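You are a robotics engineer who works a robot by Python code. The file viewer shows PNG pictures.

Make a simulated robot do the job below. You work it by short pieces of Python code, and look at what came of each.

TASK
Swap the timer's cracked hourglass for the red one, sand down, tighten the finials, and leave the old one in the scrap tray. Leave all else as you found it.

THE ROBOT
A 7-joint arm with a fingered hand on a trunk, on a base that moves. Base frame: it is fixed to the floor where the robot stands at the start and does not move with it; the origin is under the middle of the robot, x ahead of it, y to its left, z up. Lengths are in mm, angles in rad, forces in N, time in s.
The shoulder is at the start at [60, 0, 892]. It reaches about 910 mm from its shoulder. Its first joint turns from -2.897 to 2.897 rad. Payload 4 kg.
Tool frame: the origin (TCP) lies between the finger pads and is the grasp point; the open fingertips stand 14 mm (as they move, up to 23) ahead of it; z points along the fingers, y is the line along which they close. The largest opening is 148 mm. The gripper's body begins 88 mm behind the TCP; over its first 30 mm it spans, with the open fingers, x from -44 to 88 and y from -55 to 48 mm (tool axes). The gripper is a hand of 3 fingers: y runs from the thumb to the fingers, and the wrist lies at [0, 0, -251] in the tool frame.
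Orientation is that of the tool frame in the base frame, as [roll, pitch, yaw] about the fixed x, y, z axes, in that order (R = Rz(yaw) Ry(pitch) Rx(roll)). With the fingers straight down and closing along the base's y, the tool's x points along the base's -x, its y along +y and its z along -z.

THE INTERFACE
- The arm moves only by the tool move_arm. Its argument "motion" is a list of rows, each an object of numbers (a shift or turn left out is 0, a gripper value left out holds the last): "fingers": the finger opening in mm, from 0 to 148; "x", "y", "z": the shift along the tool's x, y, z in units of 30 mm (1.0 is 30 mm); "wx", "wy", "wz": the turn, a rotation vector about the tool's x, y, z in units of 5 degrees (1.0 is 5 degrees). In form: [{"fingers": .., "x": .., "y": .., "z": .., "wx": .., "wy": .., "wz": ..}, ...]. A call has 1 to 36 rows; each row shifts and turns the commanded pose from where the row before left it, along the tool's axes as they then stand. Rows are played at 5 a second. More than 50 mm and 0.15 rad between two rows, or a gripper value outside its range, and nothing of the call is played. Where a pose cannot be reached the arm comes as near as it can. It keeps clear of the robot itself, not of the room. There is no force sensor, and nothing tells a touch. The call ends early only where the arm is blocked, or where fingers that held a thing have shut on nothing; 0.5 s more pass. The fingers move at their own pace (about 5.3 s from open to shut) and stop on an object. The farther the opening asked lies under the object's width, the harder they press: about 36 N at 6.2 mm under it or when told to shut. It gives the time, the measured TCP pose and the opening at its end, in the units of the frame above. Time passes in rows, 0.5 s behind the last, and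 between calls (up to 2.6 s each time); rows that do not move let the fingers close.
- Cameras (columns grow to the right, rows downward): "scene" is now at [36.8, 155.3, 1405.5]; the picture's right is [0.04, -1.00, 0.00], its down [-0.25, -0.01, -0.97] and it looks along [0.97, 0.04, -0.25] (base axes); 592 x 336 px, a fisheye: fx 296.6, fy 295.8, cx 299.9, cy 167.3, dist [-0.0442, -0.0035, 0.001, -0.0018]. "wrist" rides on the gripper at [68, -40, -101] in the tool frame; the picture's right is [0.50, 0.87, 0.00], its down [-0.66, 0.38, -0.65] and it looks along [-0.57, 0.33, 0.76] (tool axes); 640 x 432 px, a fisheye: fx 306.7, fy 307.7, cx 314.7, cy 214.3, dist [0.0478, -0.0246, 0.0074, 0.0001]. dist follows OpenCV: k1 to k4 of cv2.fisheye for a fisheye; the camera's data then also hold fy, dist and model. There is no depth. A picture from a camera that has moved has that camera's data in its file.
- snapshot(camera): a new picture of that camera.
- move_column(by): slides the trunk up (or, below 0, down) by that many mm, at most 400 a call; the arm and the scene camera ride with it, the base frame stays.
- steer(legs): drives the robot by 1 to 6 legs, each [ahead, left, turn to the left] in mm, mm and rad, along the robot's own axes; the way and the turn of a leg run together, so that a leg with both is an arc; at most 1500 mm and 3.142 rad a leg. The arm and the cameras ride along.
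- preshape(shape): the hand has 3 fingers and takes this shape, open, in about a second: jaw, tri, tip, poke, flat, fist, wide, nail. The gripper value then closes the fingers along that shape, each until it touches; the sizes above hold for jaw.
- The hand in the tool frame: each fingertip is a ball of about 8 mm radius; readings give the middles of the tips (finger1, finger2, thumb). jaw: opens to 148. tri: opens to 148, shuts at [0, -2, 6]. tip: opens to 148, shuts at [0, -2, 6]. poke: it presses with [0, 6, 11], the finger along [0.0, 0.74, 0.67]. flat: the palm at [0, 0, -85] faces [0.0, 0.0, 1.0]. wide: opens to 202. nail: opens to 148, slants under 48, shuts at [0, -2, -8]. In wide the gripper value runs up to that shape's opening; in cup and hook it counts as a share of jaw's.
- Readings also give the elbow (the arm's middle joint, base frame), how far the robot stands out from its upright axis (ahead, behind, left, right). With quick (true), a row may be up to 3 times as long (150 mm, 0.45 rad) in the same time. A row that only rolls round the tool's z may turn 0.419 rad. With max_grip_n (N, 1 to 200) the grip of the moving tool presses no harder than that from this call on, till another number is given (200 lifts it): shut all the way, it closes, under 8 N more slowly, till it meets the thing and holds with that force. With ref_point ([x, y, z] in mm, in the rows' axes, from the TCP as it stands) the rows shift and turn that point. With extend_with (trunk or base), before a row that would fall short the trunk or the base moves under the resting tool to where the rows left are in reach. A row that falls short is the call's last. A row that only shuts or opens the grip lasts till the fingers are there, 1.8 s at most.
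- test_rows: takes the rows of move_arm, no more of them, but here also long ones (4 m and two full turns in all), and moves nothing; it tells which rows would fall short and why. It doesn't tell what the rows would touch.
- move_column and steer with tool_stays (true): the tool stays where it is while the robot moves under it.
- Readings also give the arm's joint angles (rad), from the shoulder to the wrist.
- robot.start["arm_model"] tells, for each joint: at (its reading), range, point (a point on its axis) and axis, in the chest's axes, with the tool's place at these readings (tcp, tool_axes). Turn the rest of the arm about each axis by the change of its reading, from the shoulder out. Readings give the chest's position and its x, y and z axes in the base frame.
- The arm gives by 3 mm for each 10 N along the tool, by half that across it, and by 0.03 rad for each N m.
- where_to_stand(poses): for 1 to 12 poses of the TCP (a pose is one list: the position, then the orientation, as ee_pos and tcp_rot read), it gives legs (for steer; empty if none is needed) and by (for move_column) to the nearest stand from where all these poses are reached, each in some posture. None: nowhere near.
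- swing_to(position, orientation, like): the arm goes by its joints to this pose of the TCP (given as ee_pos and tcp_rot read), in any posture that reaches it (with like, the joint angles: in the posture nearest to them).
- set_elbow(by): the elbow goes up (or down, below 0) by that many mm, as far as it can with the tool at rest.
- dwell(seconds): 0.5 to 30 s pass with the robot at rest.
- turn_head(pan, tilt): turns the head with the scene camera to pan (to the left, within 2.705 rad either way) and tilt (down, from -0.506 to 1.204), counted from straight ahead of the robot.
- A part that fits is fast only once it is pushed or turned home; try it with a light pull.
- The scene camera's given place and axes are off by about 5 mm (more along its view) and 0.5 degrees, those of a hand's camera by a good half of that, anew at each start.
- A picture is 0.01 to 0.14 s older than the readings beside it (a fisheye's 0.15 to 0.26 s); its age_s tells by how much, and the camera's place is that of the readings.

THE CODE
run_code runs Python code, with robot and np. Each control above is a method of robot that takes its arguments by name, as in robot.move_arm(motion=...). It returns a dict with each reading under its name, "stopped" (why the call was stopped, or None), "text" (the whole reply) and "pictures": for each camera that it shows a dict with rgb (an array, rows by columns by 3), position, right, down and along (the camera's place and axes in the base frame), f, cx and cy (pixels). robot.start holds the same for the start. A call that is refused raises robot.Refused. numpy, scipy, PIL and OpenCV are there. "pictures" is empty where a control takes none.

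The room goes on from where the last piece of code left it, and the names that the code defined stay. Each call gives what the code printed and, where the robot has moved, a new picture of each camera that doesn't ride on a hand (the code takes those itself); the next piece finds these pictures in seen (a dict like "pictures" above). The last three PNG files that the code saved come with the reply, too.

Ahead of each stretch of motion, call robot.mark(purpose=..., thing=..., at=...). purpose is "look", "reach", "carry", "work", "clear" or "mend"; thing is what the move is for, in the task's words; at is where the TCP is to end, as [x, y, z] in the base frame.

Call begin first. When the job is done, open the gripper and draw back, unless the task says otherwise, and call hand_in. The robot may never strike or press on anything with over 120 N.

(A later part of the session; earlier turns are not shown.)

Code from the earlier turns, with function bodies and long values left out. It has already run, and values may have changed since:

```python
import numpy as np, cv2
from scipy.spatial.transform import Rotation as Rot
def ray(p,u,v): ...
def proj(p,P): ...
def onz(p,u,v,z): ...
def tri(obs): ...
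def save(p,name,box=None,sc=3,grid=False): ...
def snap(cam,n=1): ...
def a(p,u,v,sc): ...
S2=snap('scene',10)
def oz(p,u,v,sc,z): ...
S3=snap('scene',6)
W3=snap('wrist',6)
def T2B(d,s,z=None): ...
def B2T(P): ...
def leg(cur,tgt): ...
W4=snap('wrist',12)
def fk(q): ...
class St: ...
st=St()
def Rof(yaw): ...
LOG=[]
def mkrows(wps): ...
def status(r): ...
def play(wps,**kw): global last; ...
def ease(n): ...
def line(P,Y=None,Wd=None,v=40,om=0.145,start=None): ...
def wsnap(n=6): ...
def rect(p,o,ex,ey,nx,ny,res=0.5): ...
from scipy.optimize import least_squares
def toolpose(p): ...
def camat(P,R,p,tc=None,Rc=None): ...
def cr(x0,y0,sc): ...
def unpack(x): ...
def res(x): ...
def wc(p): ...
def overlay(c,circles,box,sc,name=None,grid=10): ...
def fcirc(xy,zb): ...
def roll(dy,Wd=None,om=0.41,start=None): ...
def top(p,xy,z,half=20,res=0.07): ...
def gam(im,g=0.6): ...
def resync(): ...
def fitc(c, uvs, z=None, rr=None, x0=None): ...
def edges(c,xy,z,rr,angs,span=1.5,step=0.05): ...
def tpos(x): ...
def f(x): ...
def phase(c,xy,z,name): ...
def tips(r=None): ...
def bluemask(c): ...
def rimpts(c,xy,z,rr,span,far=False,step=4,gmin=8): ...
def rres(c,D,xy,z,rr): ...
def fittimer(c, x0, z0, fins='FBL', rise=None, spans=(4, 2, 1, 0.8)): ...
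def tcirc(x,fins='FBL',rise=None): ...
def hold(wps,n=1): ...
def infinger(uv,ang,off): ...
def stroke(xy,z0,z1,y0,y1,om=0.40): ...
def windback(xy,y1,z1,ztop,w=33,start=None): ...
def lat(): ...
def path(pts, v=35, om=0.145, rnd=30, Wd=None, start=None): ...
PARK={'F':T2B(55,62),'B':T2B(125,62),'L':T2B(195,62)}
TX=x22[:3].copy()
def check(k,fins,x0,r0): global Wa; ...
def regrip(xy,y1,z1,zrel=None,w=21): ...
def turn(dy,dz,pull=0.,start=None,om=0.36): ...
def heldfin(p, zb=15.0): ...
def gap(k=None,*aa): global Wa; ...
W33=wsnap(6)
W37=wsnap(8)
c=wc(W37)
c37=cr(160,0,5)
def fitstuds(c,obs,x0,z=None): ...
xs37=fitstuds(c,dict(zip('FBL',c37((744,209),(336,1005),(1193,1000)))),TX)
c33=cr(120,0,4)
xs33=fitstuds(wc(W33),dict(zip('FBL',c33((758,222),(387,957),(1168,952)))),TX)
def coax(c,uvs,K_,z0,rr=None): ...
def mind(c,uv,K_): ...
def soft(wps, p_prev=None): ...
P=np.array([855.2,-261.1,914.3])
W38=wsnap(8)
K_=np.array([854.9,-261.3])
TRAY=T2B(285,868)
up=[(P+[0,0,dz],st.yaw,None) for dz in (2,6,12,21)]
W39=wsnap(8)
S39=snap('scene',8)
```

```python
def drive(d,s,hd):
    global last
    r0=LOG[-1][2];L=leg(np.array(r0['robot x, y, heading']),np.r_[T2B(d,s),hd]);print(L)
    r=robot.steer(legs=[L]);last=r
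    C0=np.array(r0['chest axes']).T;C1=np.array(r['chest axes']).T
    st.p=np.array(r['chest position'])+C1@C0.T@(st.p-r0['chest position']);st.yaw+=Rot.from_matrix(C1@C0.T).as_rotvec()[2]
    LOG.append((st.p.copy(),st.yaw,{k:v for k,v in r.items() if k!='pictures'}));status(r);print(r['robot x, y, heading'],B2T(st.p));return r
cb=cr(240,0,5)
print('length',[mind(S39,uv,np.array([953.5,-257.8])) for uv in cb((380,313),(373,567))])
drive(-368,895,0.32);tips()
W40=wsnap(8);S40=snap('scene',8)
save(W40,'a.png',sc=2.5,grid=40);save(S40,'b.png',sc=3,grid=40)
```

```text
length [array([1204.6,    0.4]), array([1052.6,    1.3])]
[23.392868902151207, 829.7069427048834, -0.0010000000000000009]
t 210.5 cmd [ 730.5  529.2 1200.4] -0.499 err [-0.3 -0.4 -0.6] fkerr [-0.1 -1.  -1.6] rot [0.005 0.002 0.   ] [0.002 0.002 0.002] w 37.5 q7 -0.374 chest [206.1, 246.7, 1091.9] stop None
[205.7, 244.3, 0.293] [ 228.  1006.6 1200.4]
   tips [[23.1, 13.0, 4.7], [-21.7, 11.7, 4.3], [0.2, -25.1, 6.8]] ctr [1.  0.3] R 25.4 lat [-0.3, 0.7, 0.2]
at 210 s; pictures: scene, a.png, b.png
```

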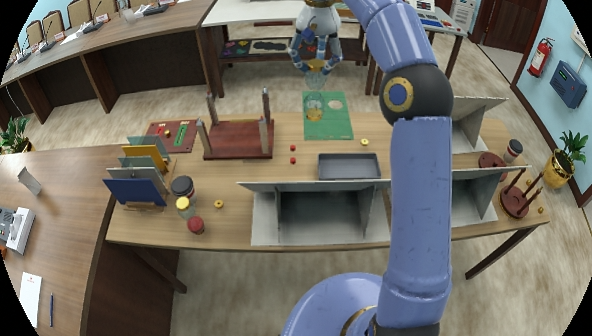

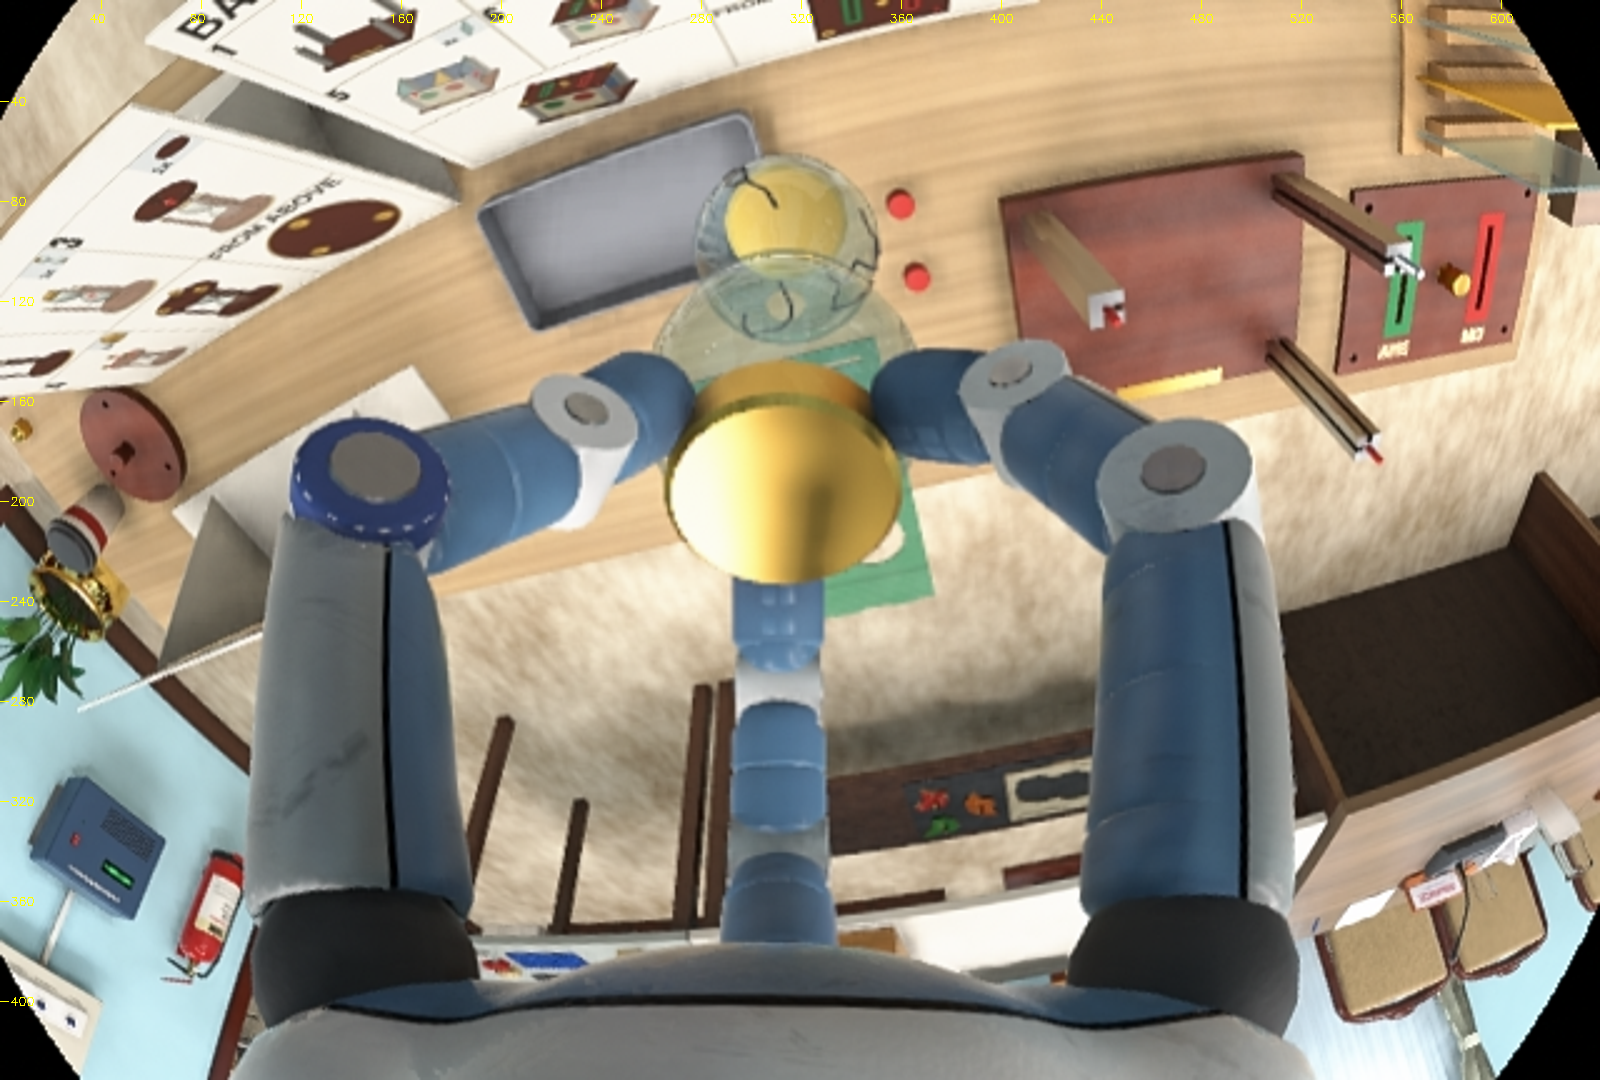

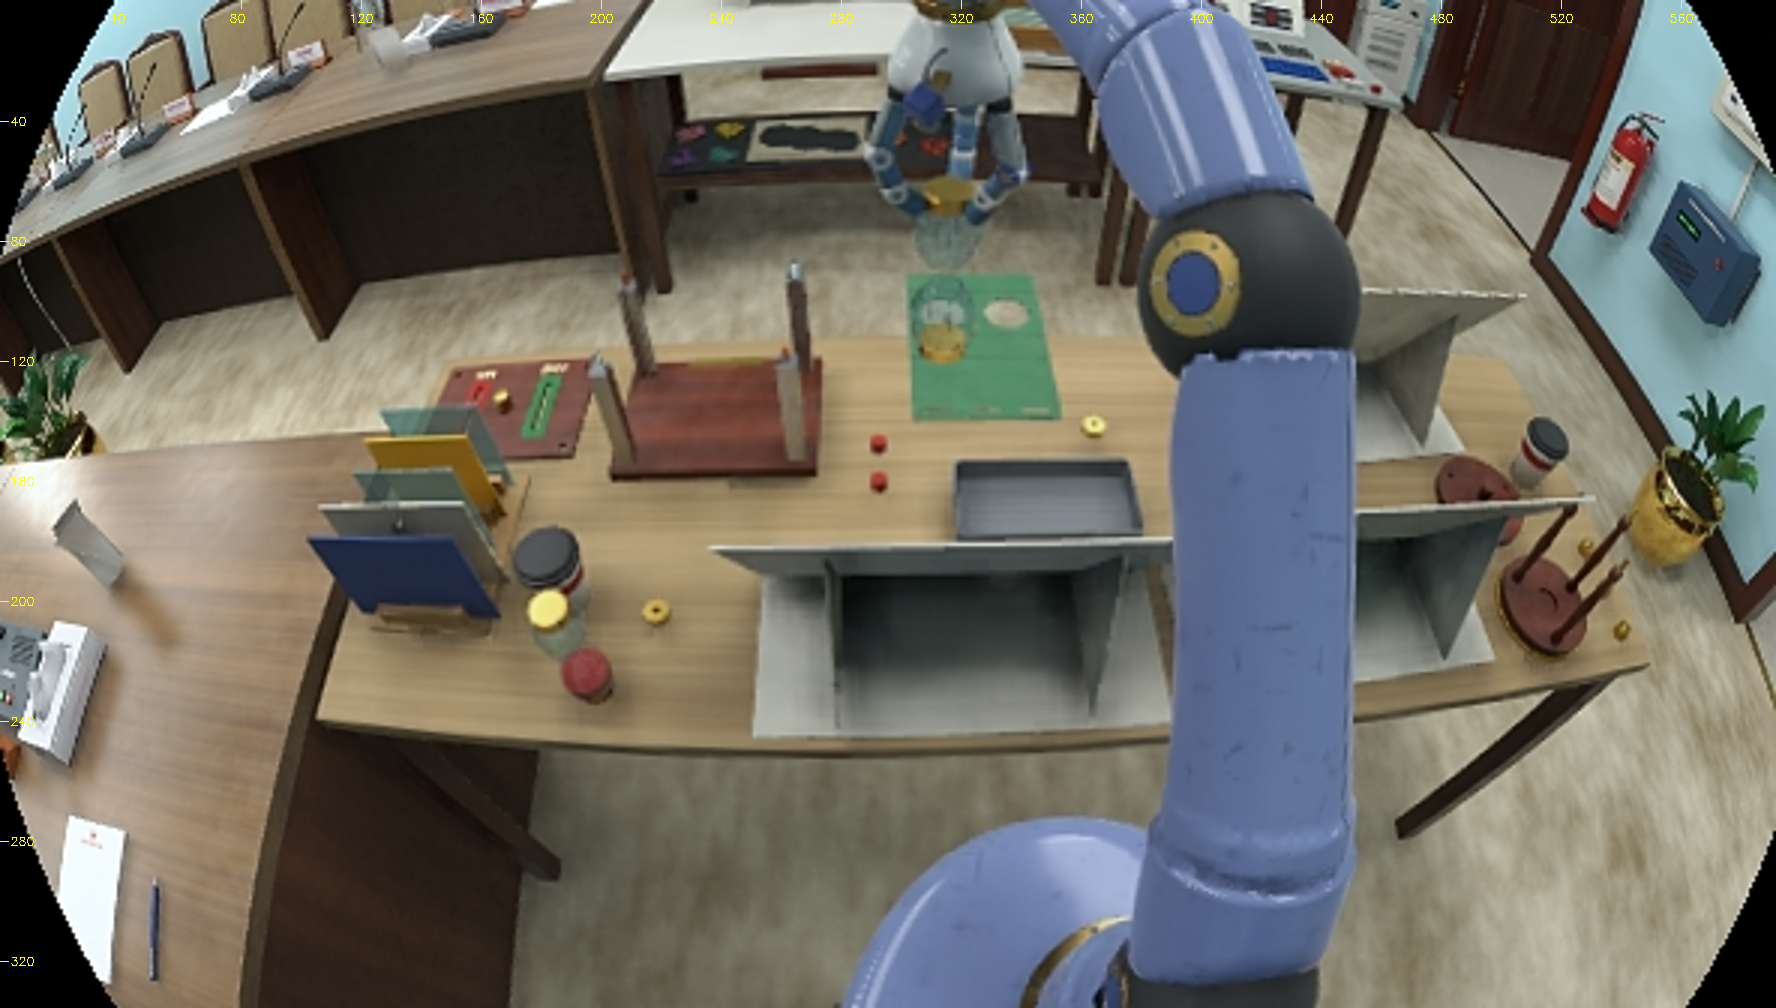

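```python
st.p=st.p+[-0.2,-0.5,-0.5]
c=wc(W40);c4=camat(*toolpose(W4),W4)
for u1,u2 in [((477,210),(998,485)),((535,332),(945,553)),((749,109),(1127,563))]:
    X,e=tri([a(c,*u1,2.5),a(c4,*u2,2.5)]);print(B2T(X),e,B2T(onz(*a(c,*u1,2.5),770)))
print('b1 bottom',B2T(onz(*a(c,472,168,2.5),741)),B2T(onz(*a(c,737,66,2.5),741)))
print('red top',tri([a(S40,548,608,3),a(S3,861,619,3),a(S2,852,469,3)]),B2T(onz(*a(S40,548,608,3),903)),B2T(onz(*a(W3,1216,518,2.5),903)))
TRAY=T2B(288,868)
print(robot.test_rows(motion=mkrows([(np.r_[TRAY,1130],st.yaw,None),(np.r_[TRAY,900],st.yaw,None),(np.r_[TRAY,1060],st.yaw,None),(T2B(62,1358,1060),0.2,None),(T2B(62,1358,900),0.2,None)]))['text'])
```

```text
[232.8 766.6 753.6] [array([-0.1, -0.9]), array([-0.5,  0.4])] [232.  773.7 770. ]
[337.4 770.7 764. ] [array([-0.1, -1.2]), array([-0.5,  0.6])] [337.8 772.6 770. ]
[230.3 981.5 764.7] [array([-0. , -0.4]), array([-0.2,  0.1])] [230.1 981.8 770. ]
b1 bottom [204.6 770.9 741. ] [202.4 980.6 741. ]
red top (array([459.47916137, 814.8361523 , 899.18538485]), [array([0.2, 0.1]), array([-0.6, -0.1]), array([0.5, 0.1])]) [  54.8 1360.   903. ] [  58.4 1343.7  903. ]
every row is in reach
fingertips at the last pose, as now bent (base frame): [[439.0, 821.0, 895.0], [484.0, 829.0, 895.0], [469.0, 789.0, 894.0]]
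at 210 s; pictures: scene
```

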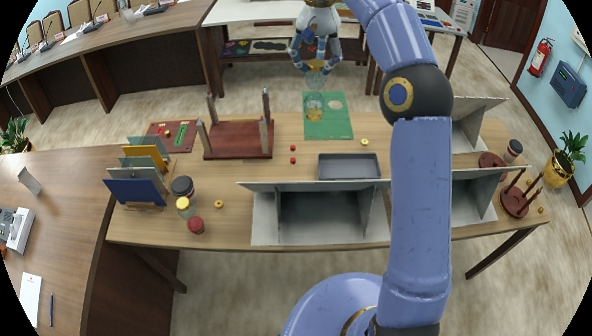

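```python
TRAY=T2B(285,876)
robot.mark(purpose='carry',thing='cracked hourglass',at=[*TRAY.tolist(),902])
wp=path([(np.r_[TRAY,1090],st.yaw),(np.r_[TRAY,925],st.yaw)],v=28,rnd=60)
play(wp+[(np.r_[TRAY,z],st.yaw,None) for z in (916,910,906.5,904,902.5,902,901.9)]);tips()
W41=wsnap(8);S41=snap('scene',8)
save(np.hstack([W40['rgb'][30:260,220:410],W41['rgb'][30:260,220:410]]),'a.png',sc=4.5,grid=10);save(S41,'b.png',(290,90,400,200),9,10)
```

```text
t 214.8 cmd [824.6 422.2 901.9] -0.499 err [-0.5  0.8 -2.3] fkerr [ 0.2 -0.1 -1.7] rot [0.003 0.003 0.   ] [0.002 0.002 0.001] w 37.5 q7 -0.499 chest [206.2, 247.0, 1092.4] stop None
   tips [[23.1, 13.0, 4.7], [-21.7, 11.7, 4.3], [0.2, -25.1, 6.8]] ctr [1.  0.3] R 25.4 lat [-0.3, 0.7, 0.2]
at 215 s; pictures: scene, a.png, b.png
```

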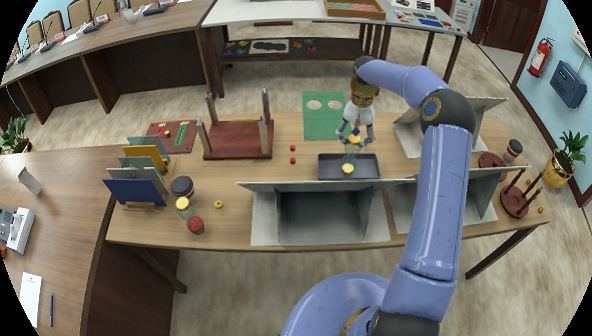

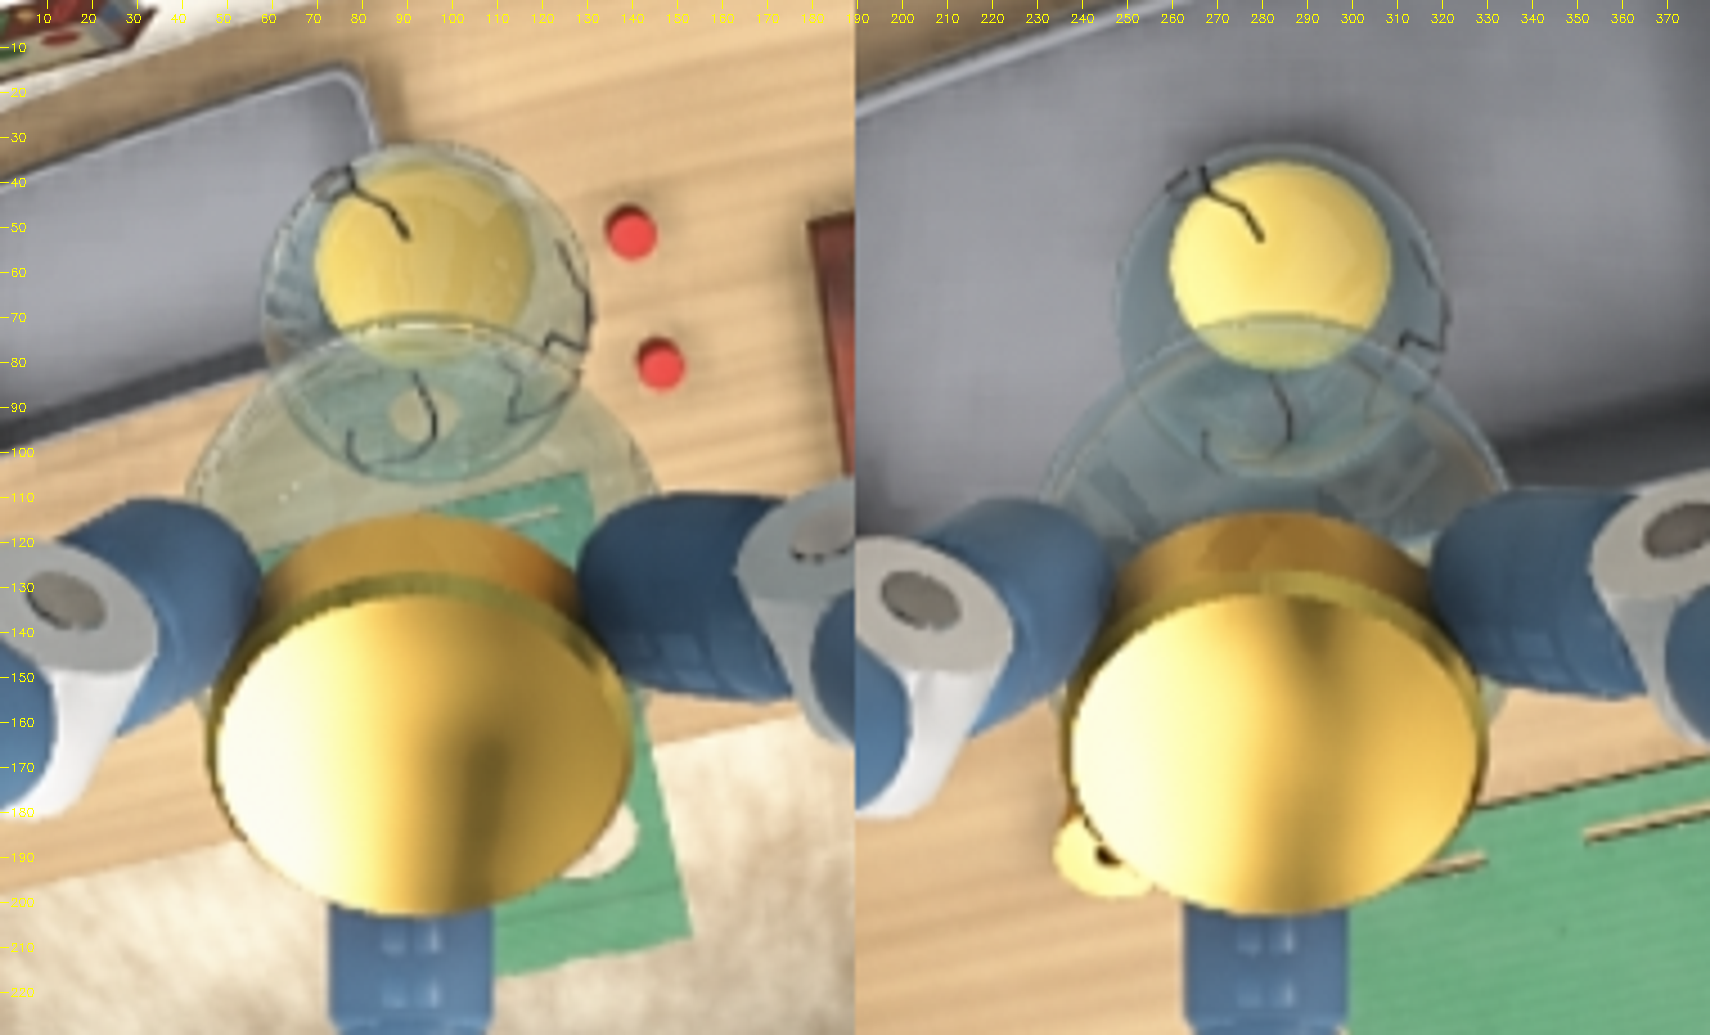

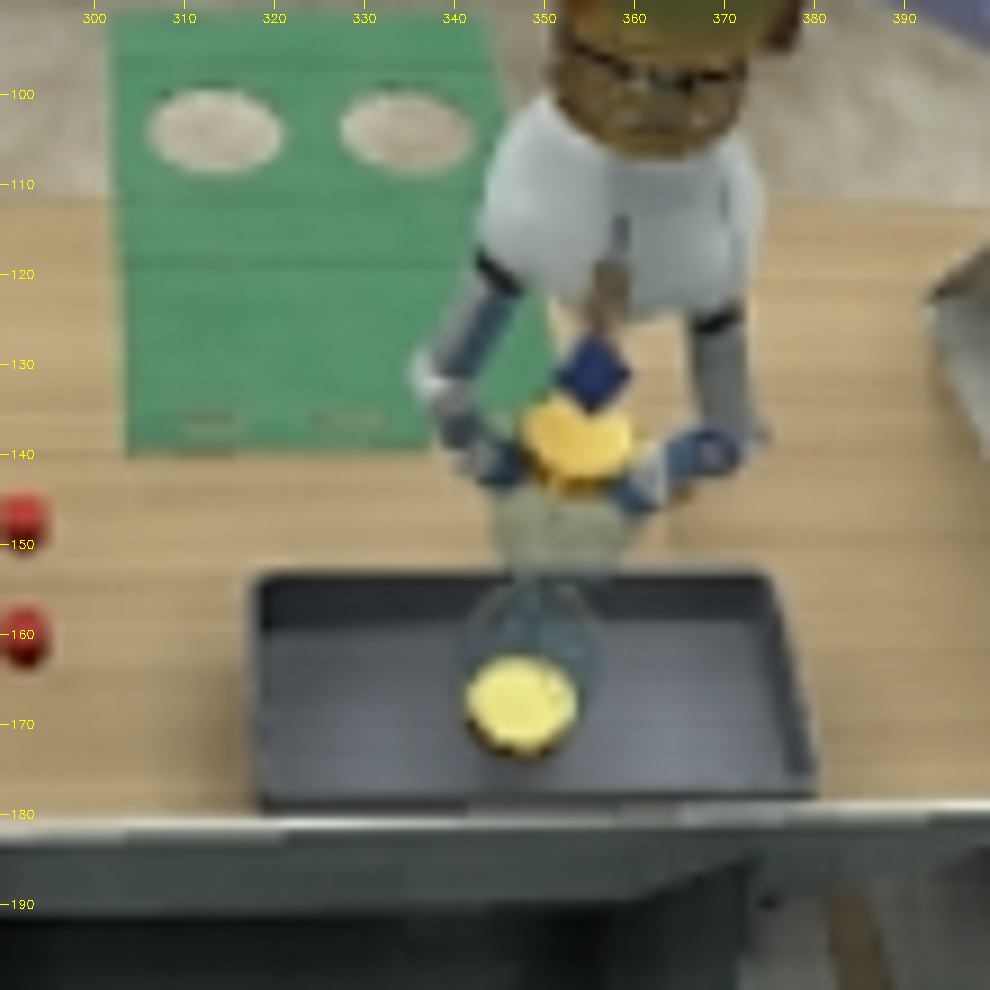

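```python
play([(np.r_[TRAY,z],st.yaw,None) for z in (900.7,899.5,899.0,898.9)]);tips()
W42=wsnap(8)
def shift(p,q,box):
    x0,y0,x1,y1=box;g=lambda p:cv2.cvtColor(p['rgb'],cv2.COLOR_RGB2GRAY)[y0:y1,x0:x1].astype(np.float32)
    cc,M=cv2.findTransformECC(g(p),g(q),np.eye(2,3,dtype=np.float32),cv2.MOTION_TRANSLATION,(3,100,1e-6),None,3);return M[:,2].round(2),round(cc,3)
print('cap',shift(W41,W42,(280,138,345,200)),'low cap',shift(W41,W42,(284,60,344,98)),'far table',shift(W41,W42,(345,280,420,360)))
save(W42,'a.png',sc=2,grid=40)
```

```text
t 215.7 cmd [824.6 422.2 898.9] -0.499 err [-0.4  1.3  0.8] fkerr [ 0.9 -0.5  0.7] rot [0.003 0.003 0.   ] [0.001 0.    0.001] w 37.2 q7 -0.499 chest [206.0, 246.9, 1092.4] stop None
   tips [[23.1, 13.0, 4.7], [-21.7, 11.7, 4.3], [0.2, -25.1, 6.8]] ctr [1.  0.3] R 25.4 lat [-0.3, 0.7, 0.2]
cap (array([-0.03,  0.31], dtype=float32), 0.989) low cap (array([-0.31, -0.21], dtype=float32), 0.992) far table (array([-0.14,  0.06], dtype=float32), 0.996)
at 216 s; pictures: scene, a.png
```

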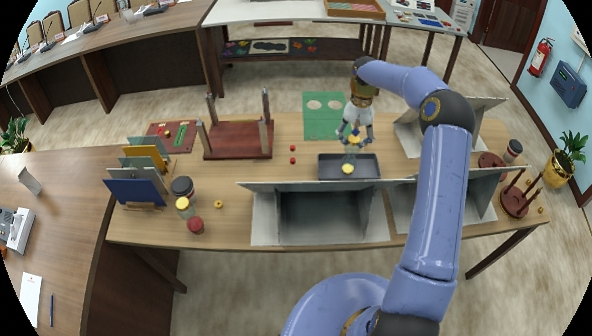

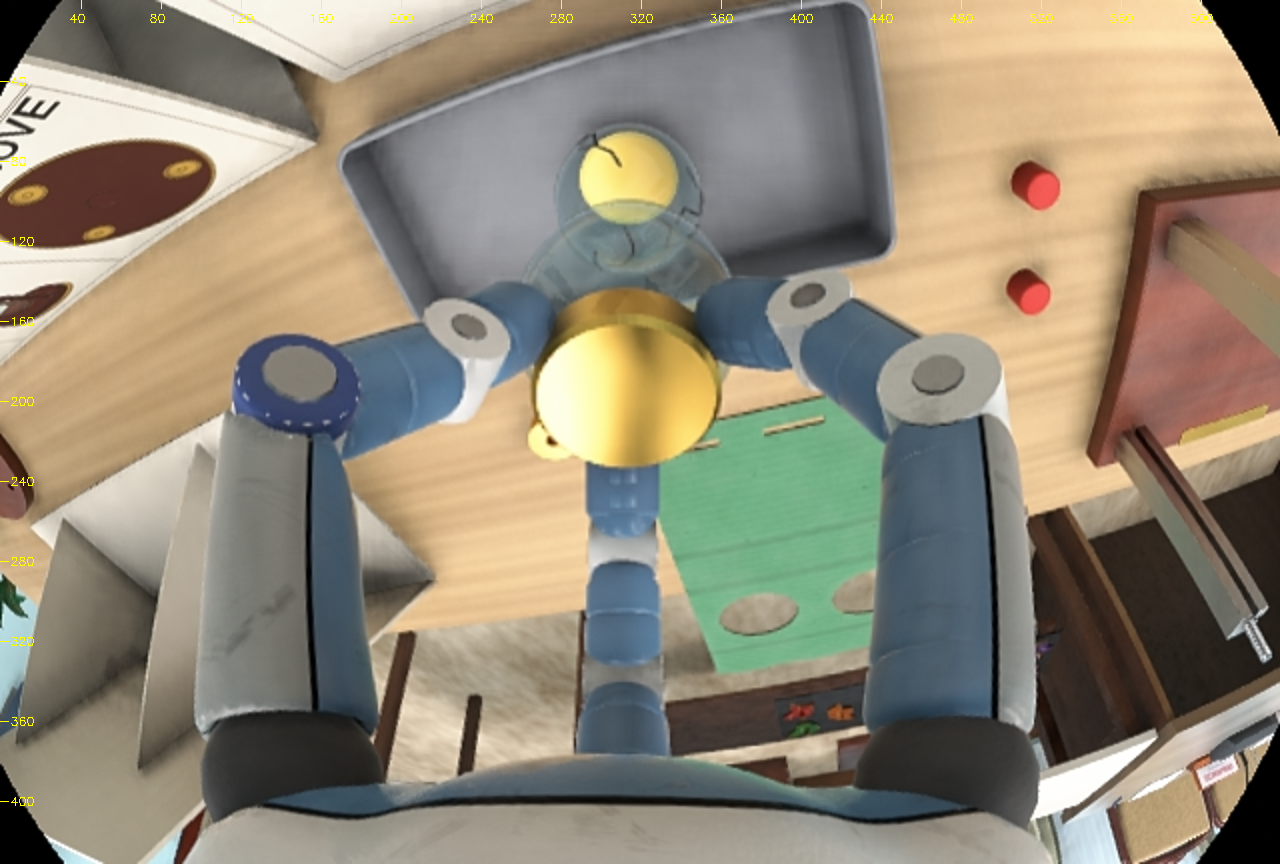

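```python
robot.mark(purpose='clear',thing='cracked hourglass',at=[*TRAY.tolist(),1000])
P=np.r_[TRAY,900.5]
up=[(P,st.yaw,58),(P,st.yaw,58)]+[(P+[0,0,dz],st.yaw,None) for dz in (6,18)]
play(up[:2]);print(last['width'])
RED=T2B(57,1354)
robot.mark(purpose='reach',thing='red hourglass',at=[*RED.tolist(),897])
play(soft(up[2:]+path([(T2B(280,890,1050),st.yaw),(T2B(70,1330,1055),st.yaw),(np.r_[RED,990],st.yaw),(np.r_[RED,945],st.yaw)],v=40,rnd=60,start=up[-1][:2])))
W43=wsnap(8);S43=snap('scene',8)
save(W43,'a.png',(160,0,470,270),5,10);save(S43,'b.png',(130,110,400,250),6,10)
```

```text
t 216.6 cmd [824.6 422.2 900.5] -0.499 err [-0.3  0.5 -1.1] fkerr [-0.2 -0.6 -0.8] rot [0.003 0.003 0.   ] [0.002 0.002 0.001] w 43.5 q7 -0.499 chest [206.1, 246.9, 1092.4] stop None
43.5
t 221.6 cmd [461.8 808.  945. ] -0.499 err [-0.6 -1.5 -0.4] fkerr [ 0.8 -2.7 -0.3] rot [0.003 0.003 0.   ] [0.    0.001 0.001] w 57.2 q7 0.454 chest [205.9, 247.1, 1092.1] stop None
at 222 s; pictures: scene, a.png, b.png
```

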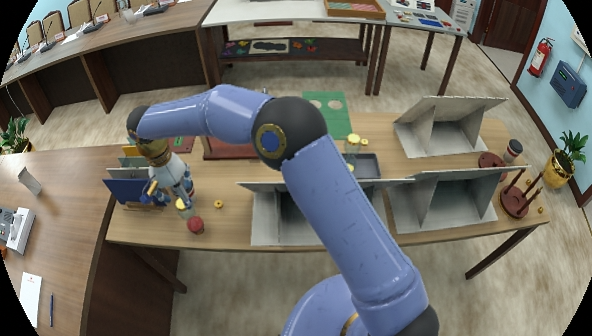

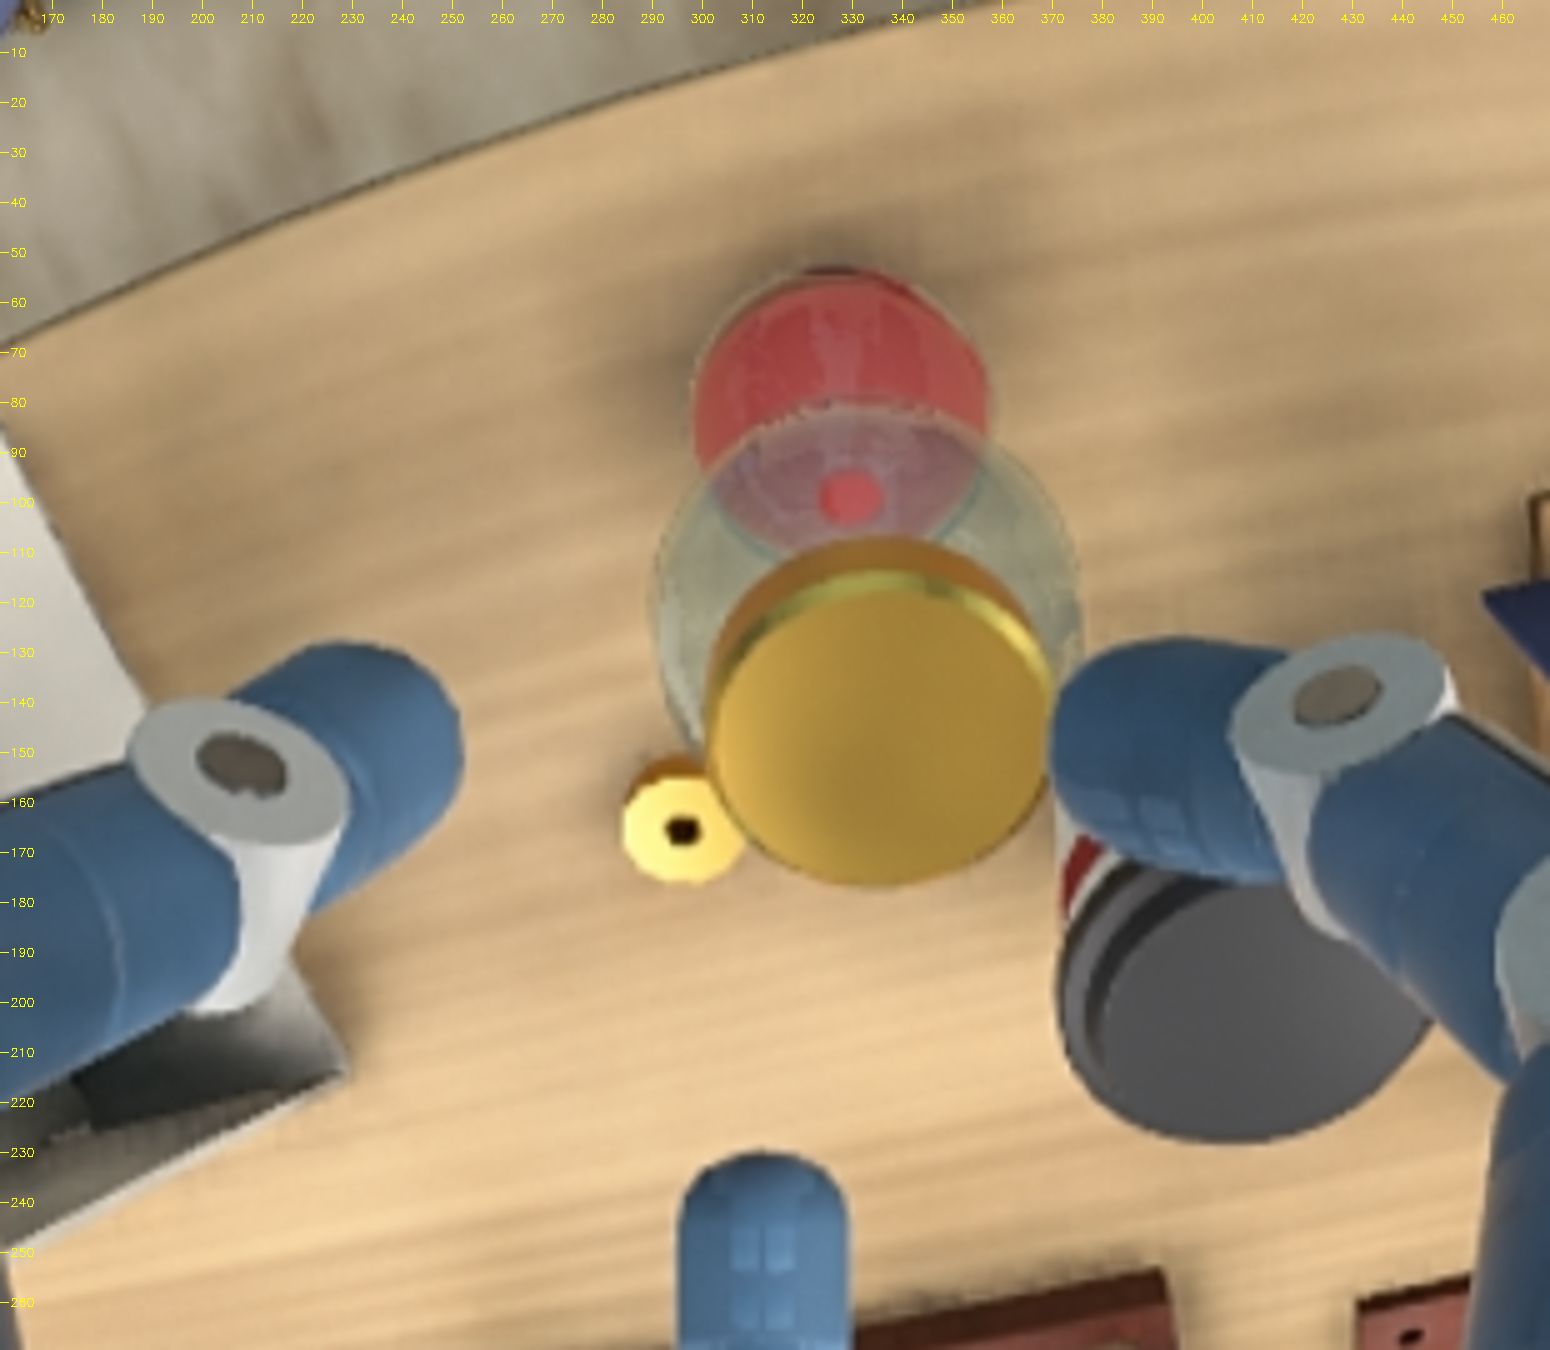

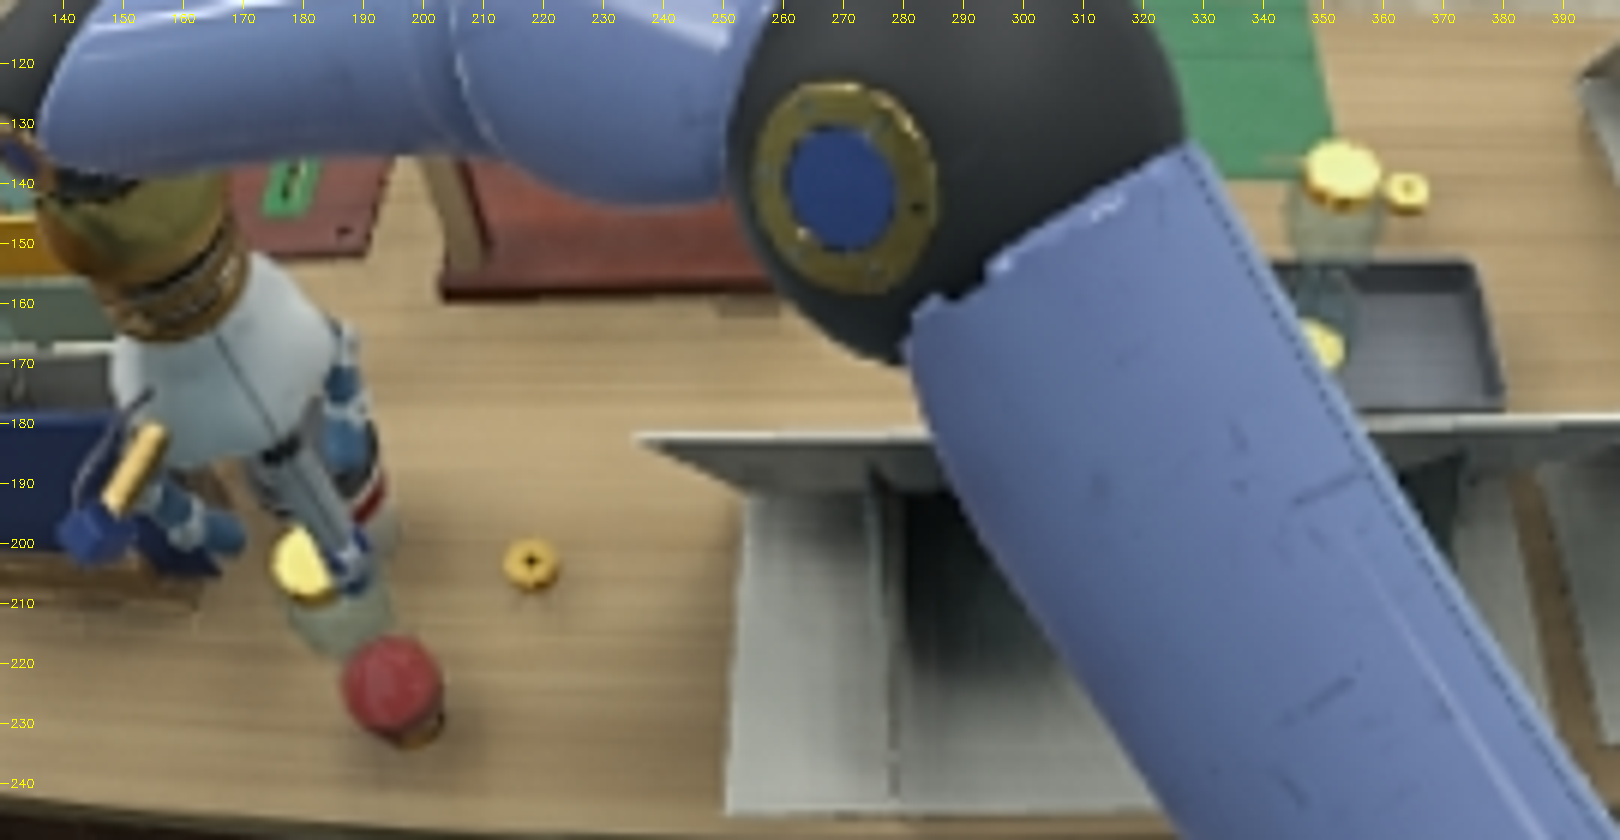

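```python
c=wc(W43)
uvs=c37((716,745),(1046,735),(878,587),(875,886),(765,635),(995,632),(765,845),(1000,838))
print(fitc(c,uvs,rr=18.8,x0=[*RED,900]),fitc(c,uvs,z=900.))
q,_=fitc(c,uvs,z=900.); print('waist',mind(c,c37((851,497))[0],q[:2]))
RED=q[:2]; err=toolpose(W43)[0]-st.p
P=np.r_[RED-err[:2],897.7]
play(soft(path([(np.r_[P[:2],922],st.yaw),(P,st.yaw)],v=14,rnd=10,Wd=50))+[(P,st.yaw,36)],max_grip_n=9);tips()
W44=wsnap(8)
save(np.hstack([W38['rgb'][30:260,220:410],W44['rgb'][30:260,220:410]]),'a.png',sc=4.5,grid=10)
```

```text
(array([466.36, 819.8 , 894.27]), array([-0.2, -0.1,  0.5,  0.2,  0. , -0.3, -0.1,  0.1])) (array([463.24, 819.25,  18.09]), array([-0.2, -0.1,  0.4,  0.2,  0. , -0.3, -0.1,  0.1]))
waist [820.3   0.3]
t 224.1 cmd [463.1 820.6 897.7] -0.499 err [-0.7 -0.6 -0.3] fkerr [-1.1 -0.1 -0.2] rot [0.003 0.003 0.   ] [0.003 0.001 0.003] w 38.9 q7 0.461 chest [206.0, 247.1, 1092.1] stop None
   tips [[20.6, 12.7, 5.3], [-22.8, 13.4, 5.1], [-0.2, -25.6, 4.8]] ctr [-1.3 -0.2] R 25.4 lat [0.7, -0.2, -0.2]
at 224 s; pictures: scene, a.png
```

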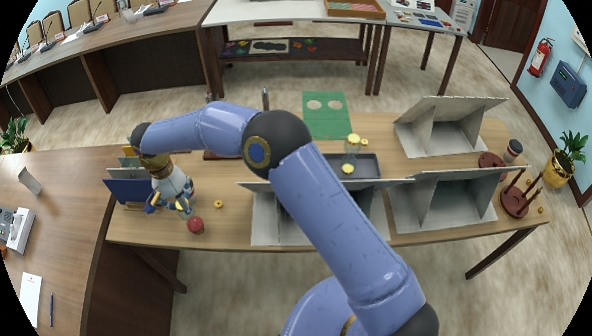

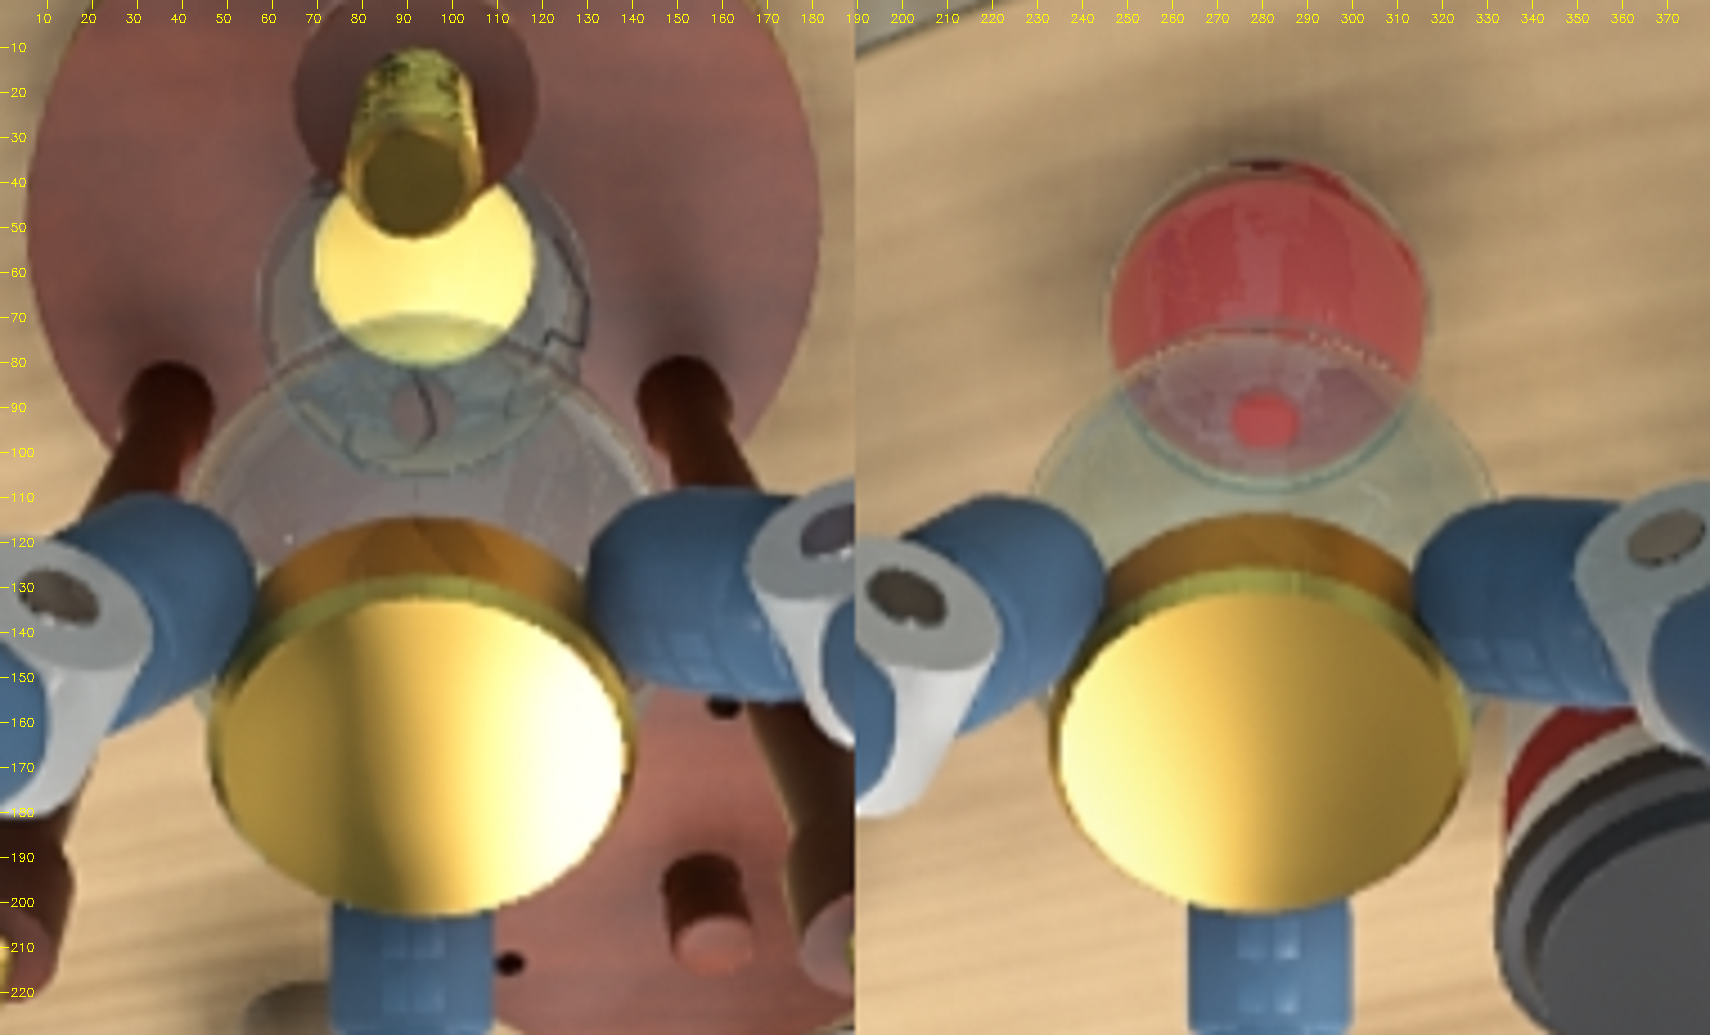

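```python
robot.mark(purpose='carry',thing='red hourglass',at=[854.9,-261.2,915])
up=[(P+[0,0,dz],st.yaw,None) for dz in (3,10,22)]
play(up+path([(np.r_[P[:2],1215],st.yaw),(T2B(120,1030,1215),st.yaw)],v=34,rnd=110,start=up[-1][:2]));tips()
assert last['width']>34
W45=wsnap(6);print(shift(W44,W45,(280,138,345,200)),shift(W44,W45,(274,64,350,100)))
drive(-372,75,0.32);tips()
W46=wsnap(8);S46=snap('scene',8)
save(W46,'a.png',(200,0,440,250),5,10);save(S46,'b.png',(220,0,400,240),5,10)
```

```text
t 229.1 cmd [ 620.5  518.6 1215. ] -0.499 err [0.5 0.7 0.1] fkerr [ 0.6  0.1 -0.7] rot [0.006 0.003 0.   ] [0.002 0.002 0.002] w 39.1 q7 -0.433 chest [206.1, 247.1, 1091.7] stop None
   tips [[21.9, 12.1, 4.9], [-21.3, 13.3, 5.0], [-0.2, -25.6, 4.8]] ctr [-0.1 -0.4] R 25.2 lat [-0.5, -0.9, -0.2]
(array([ 0.08, -0.45], dtype=float32), 0.915) (array([1.57, 5.98], dtype=float32), 0.772)
[-10.866375611631506, -819.9652557185749, 0.027000000000000024]
t 234.0 cmd [ 848.8 -230.3 1214.9] -0.462 err [-0.7  1.1  0.7] fkerr [ 0.8 -0.3 -0.6] rot [0.001 0.001 0.001] [ 0.     0.001 -0.   ] w 38.8 q7 -0.431 chest [444.7, -516.9, 1091.6] stop None
[441.9, -512.4, 0.335] [ 109.3  247.2 1214.9]
   tips [[21.9, 12.1, 4.9], [-21.3, 13.3, 5.0], [-0.2, -25.6, 4.8]] ctr [-0.1 -0.4] R 25.2 lat [-0.5, -0.9, -0.2]
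at 234 s; pictures: scene, a.png, b.png
```

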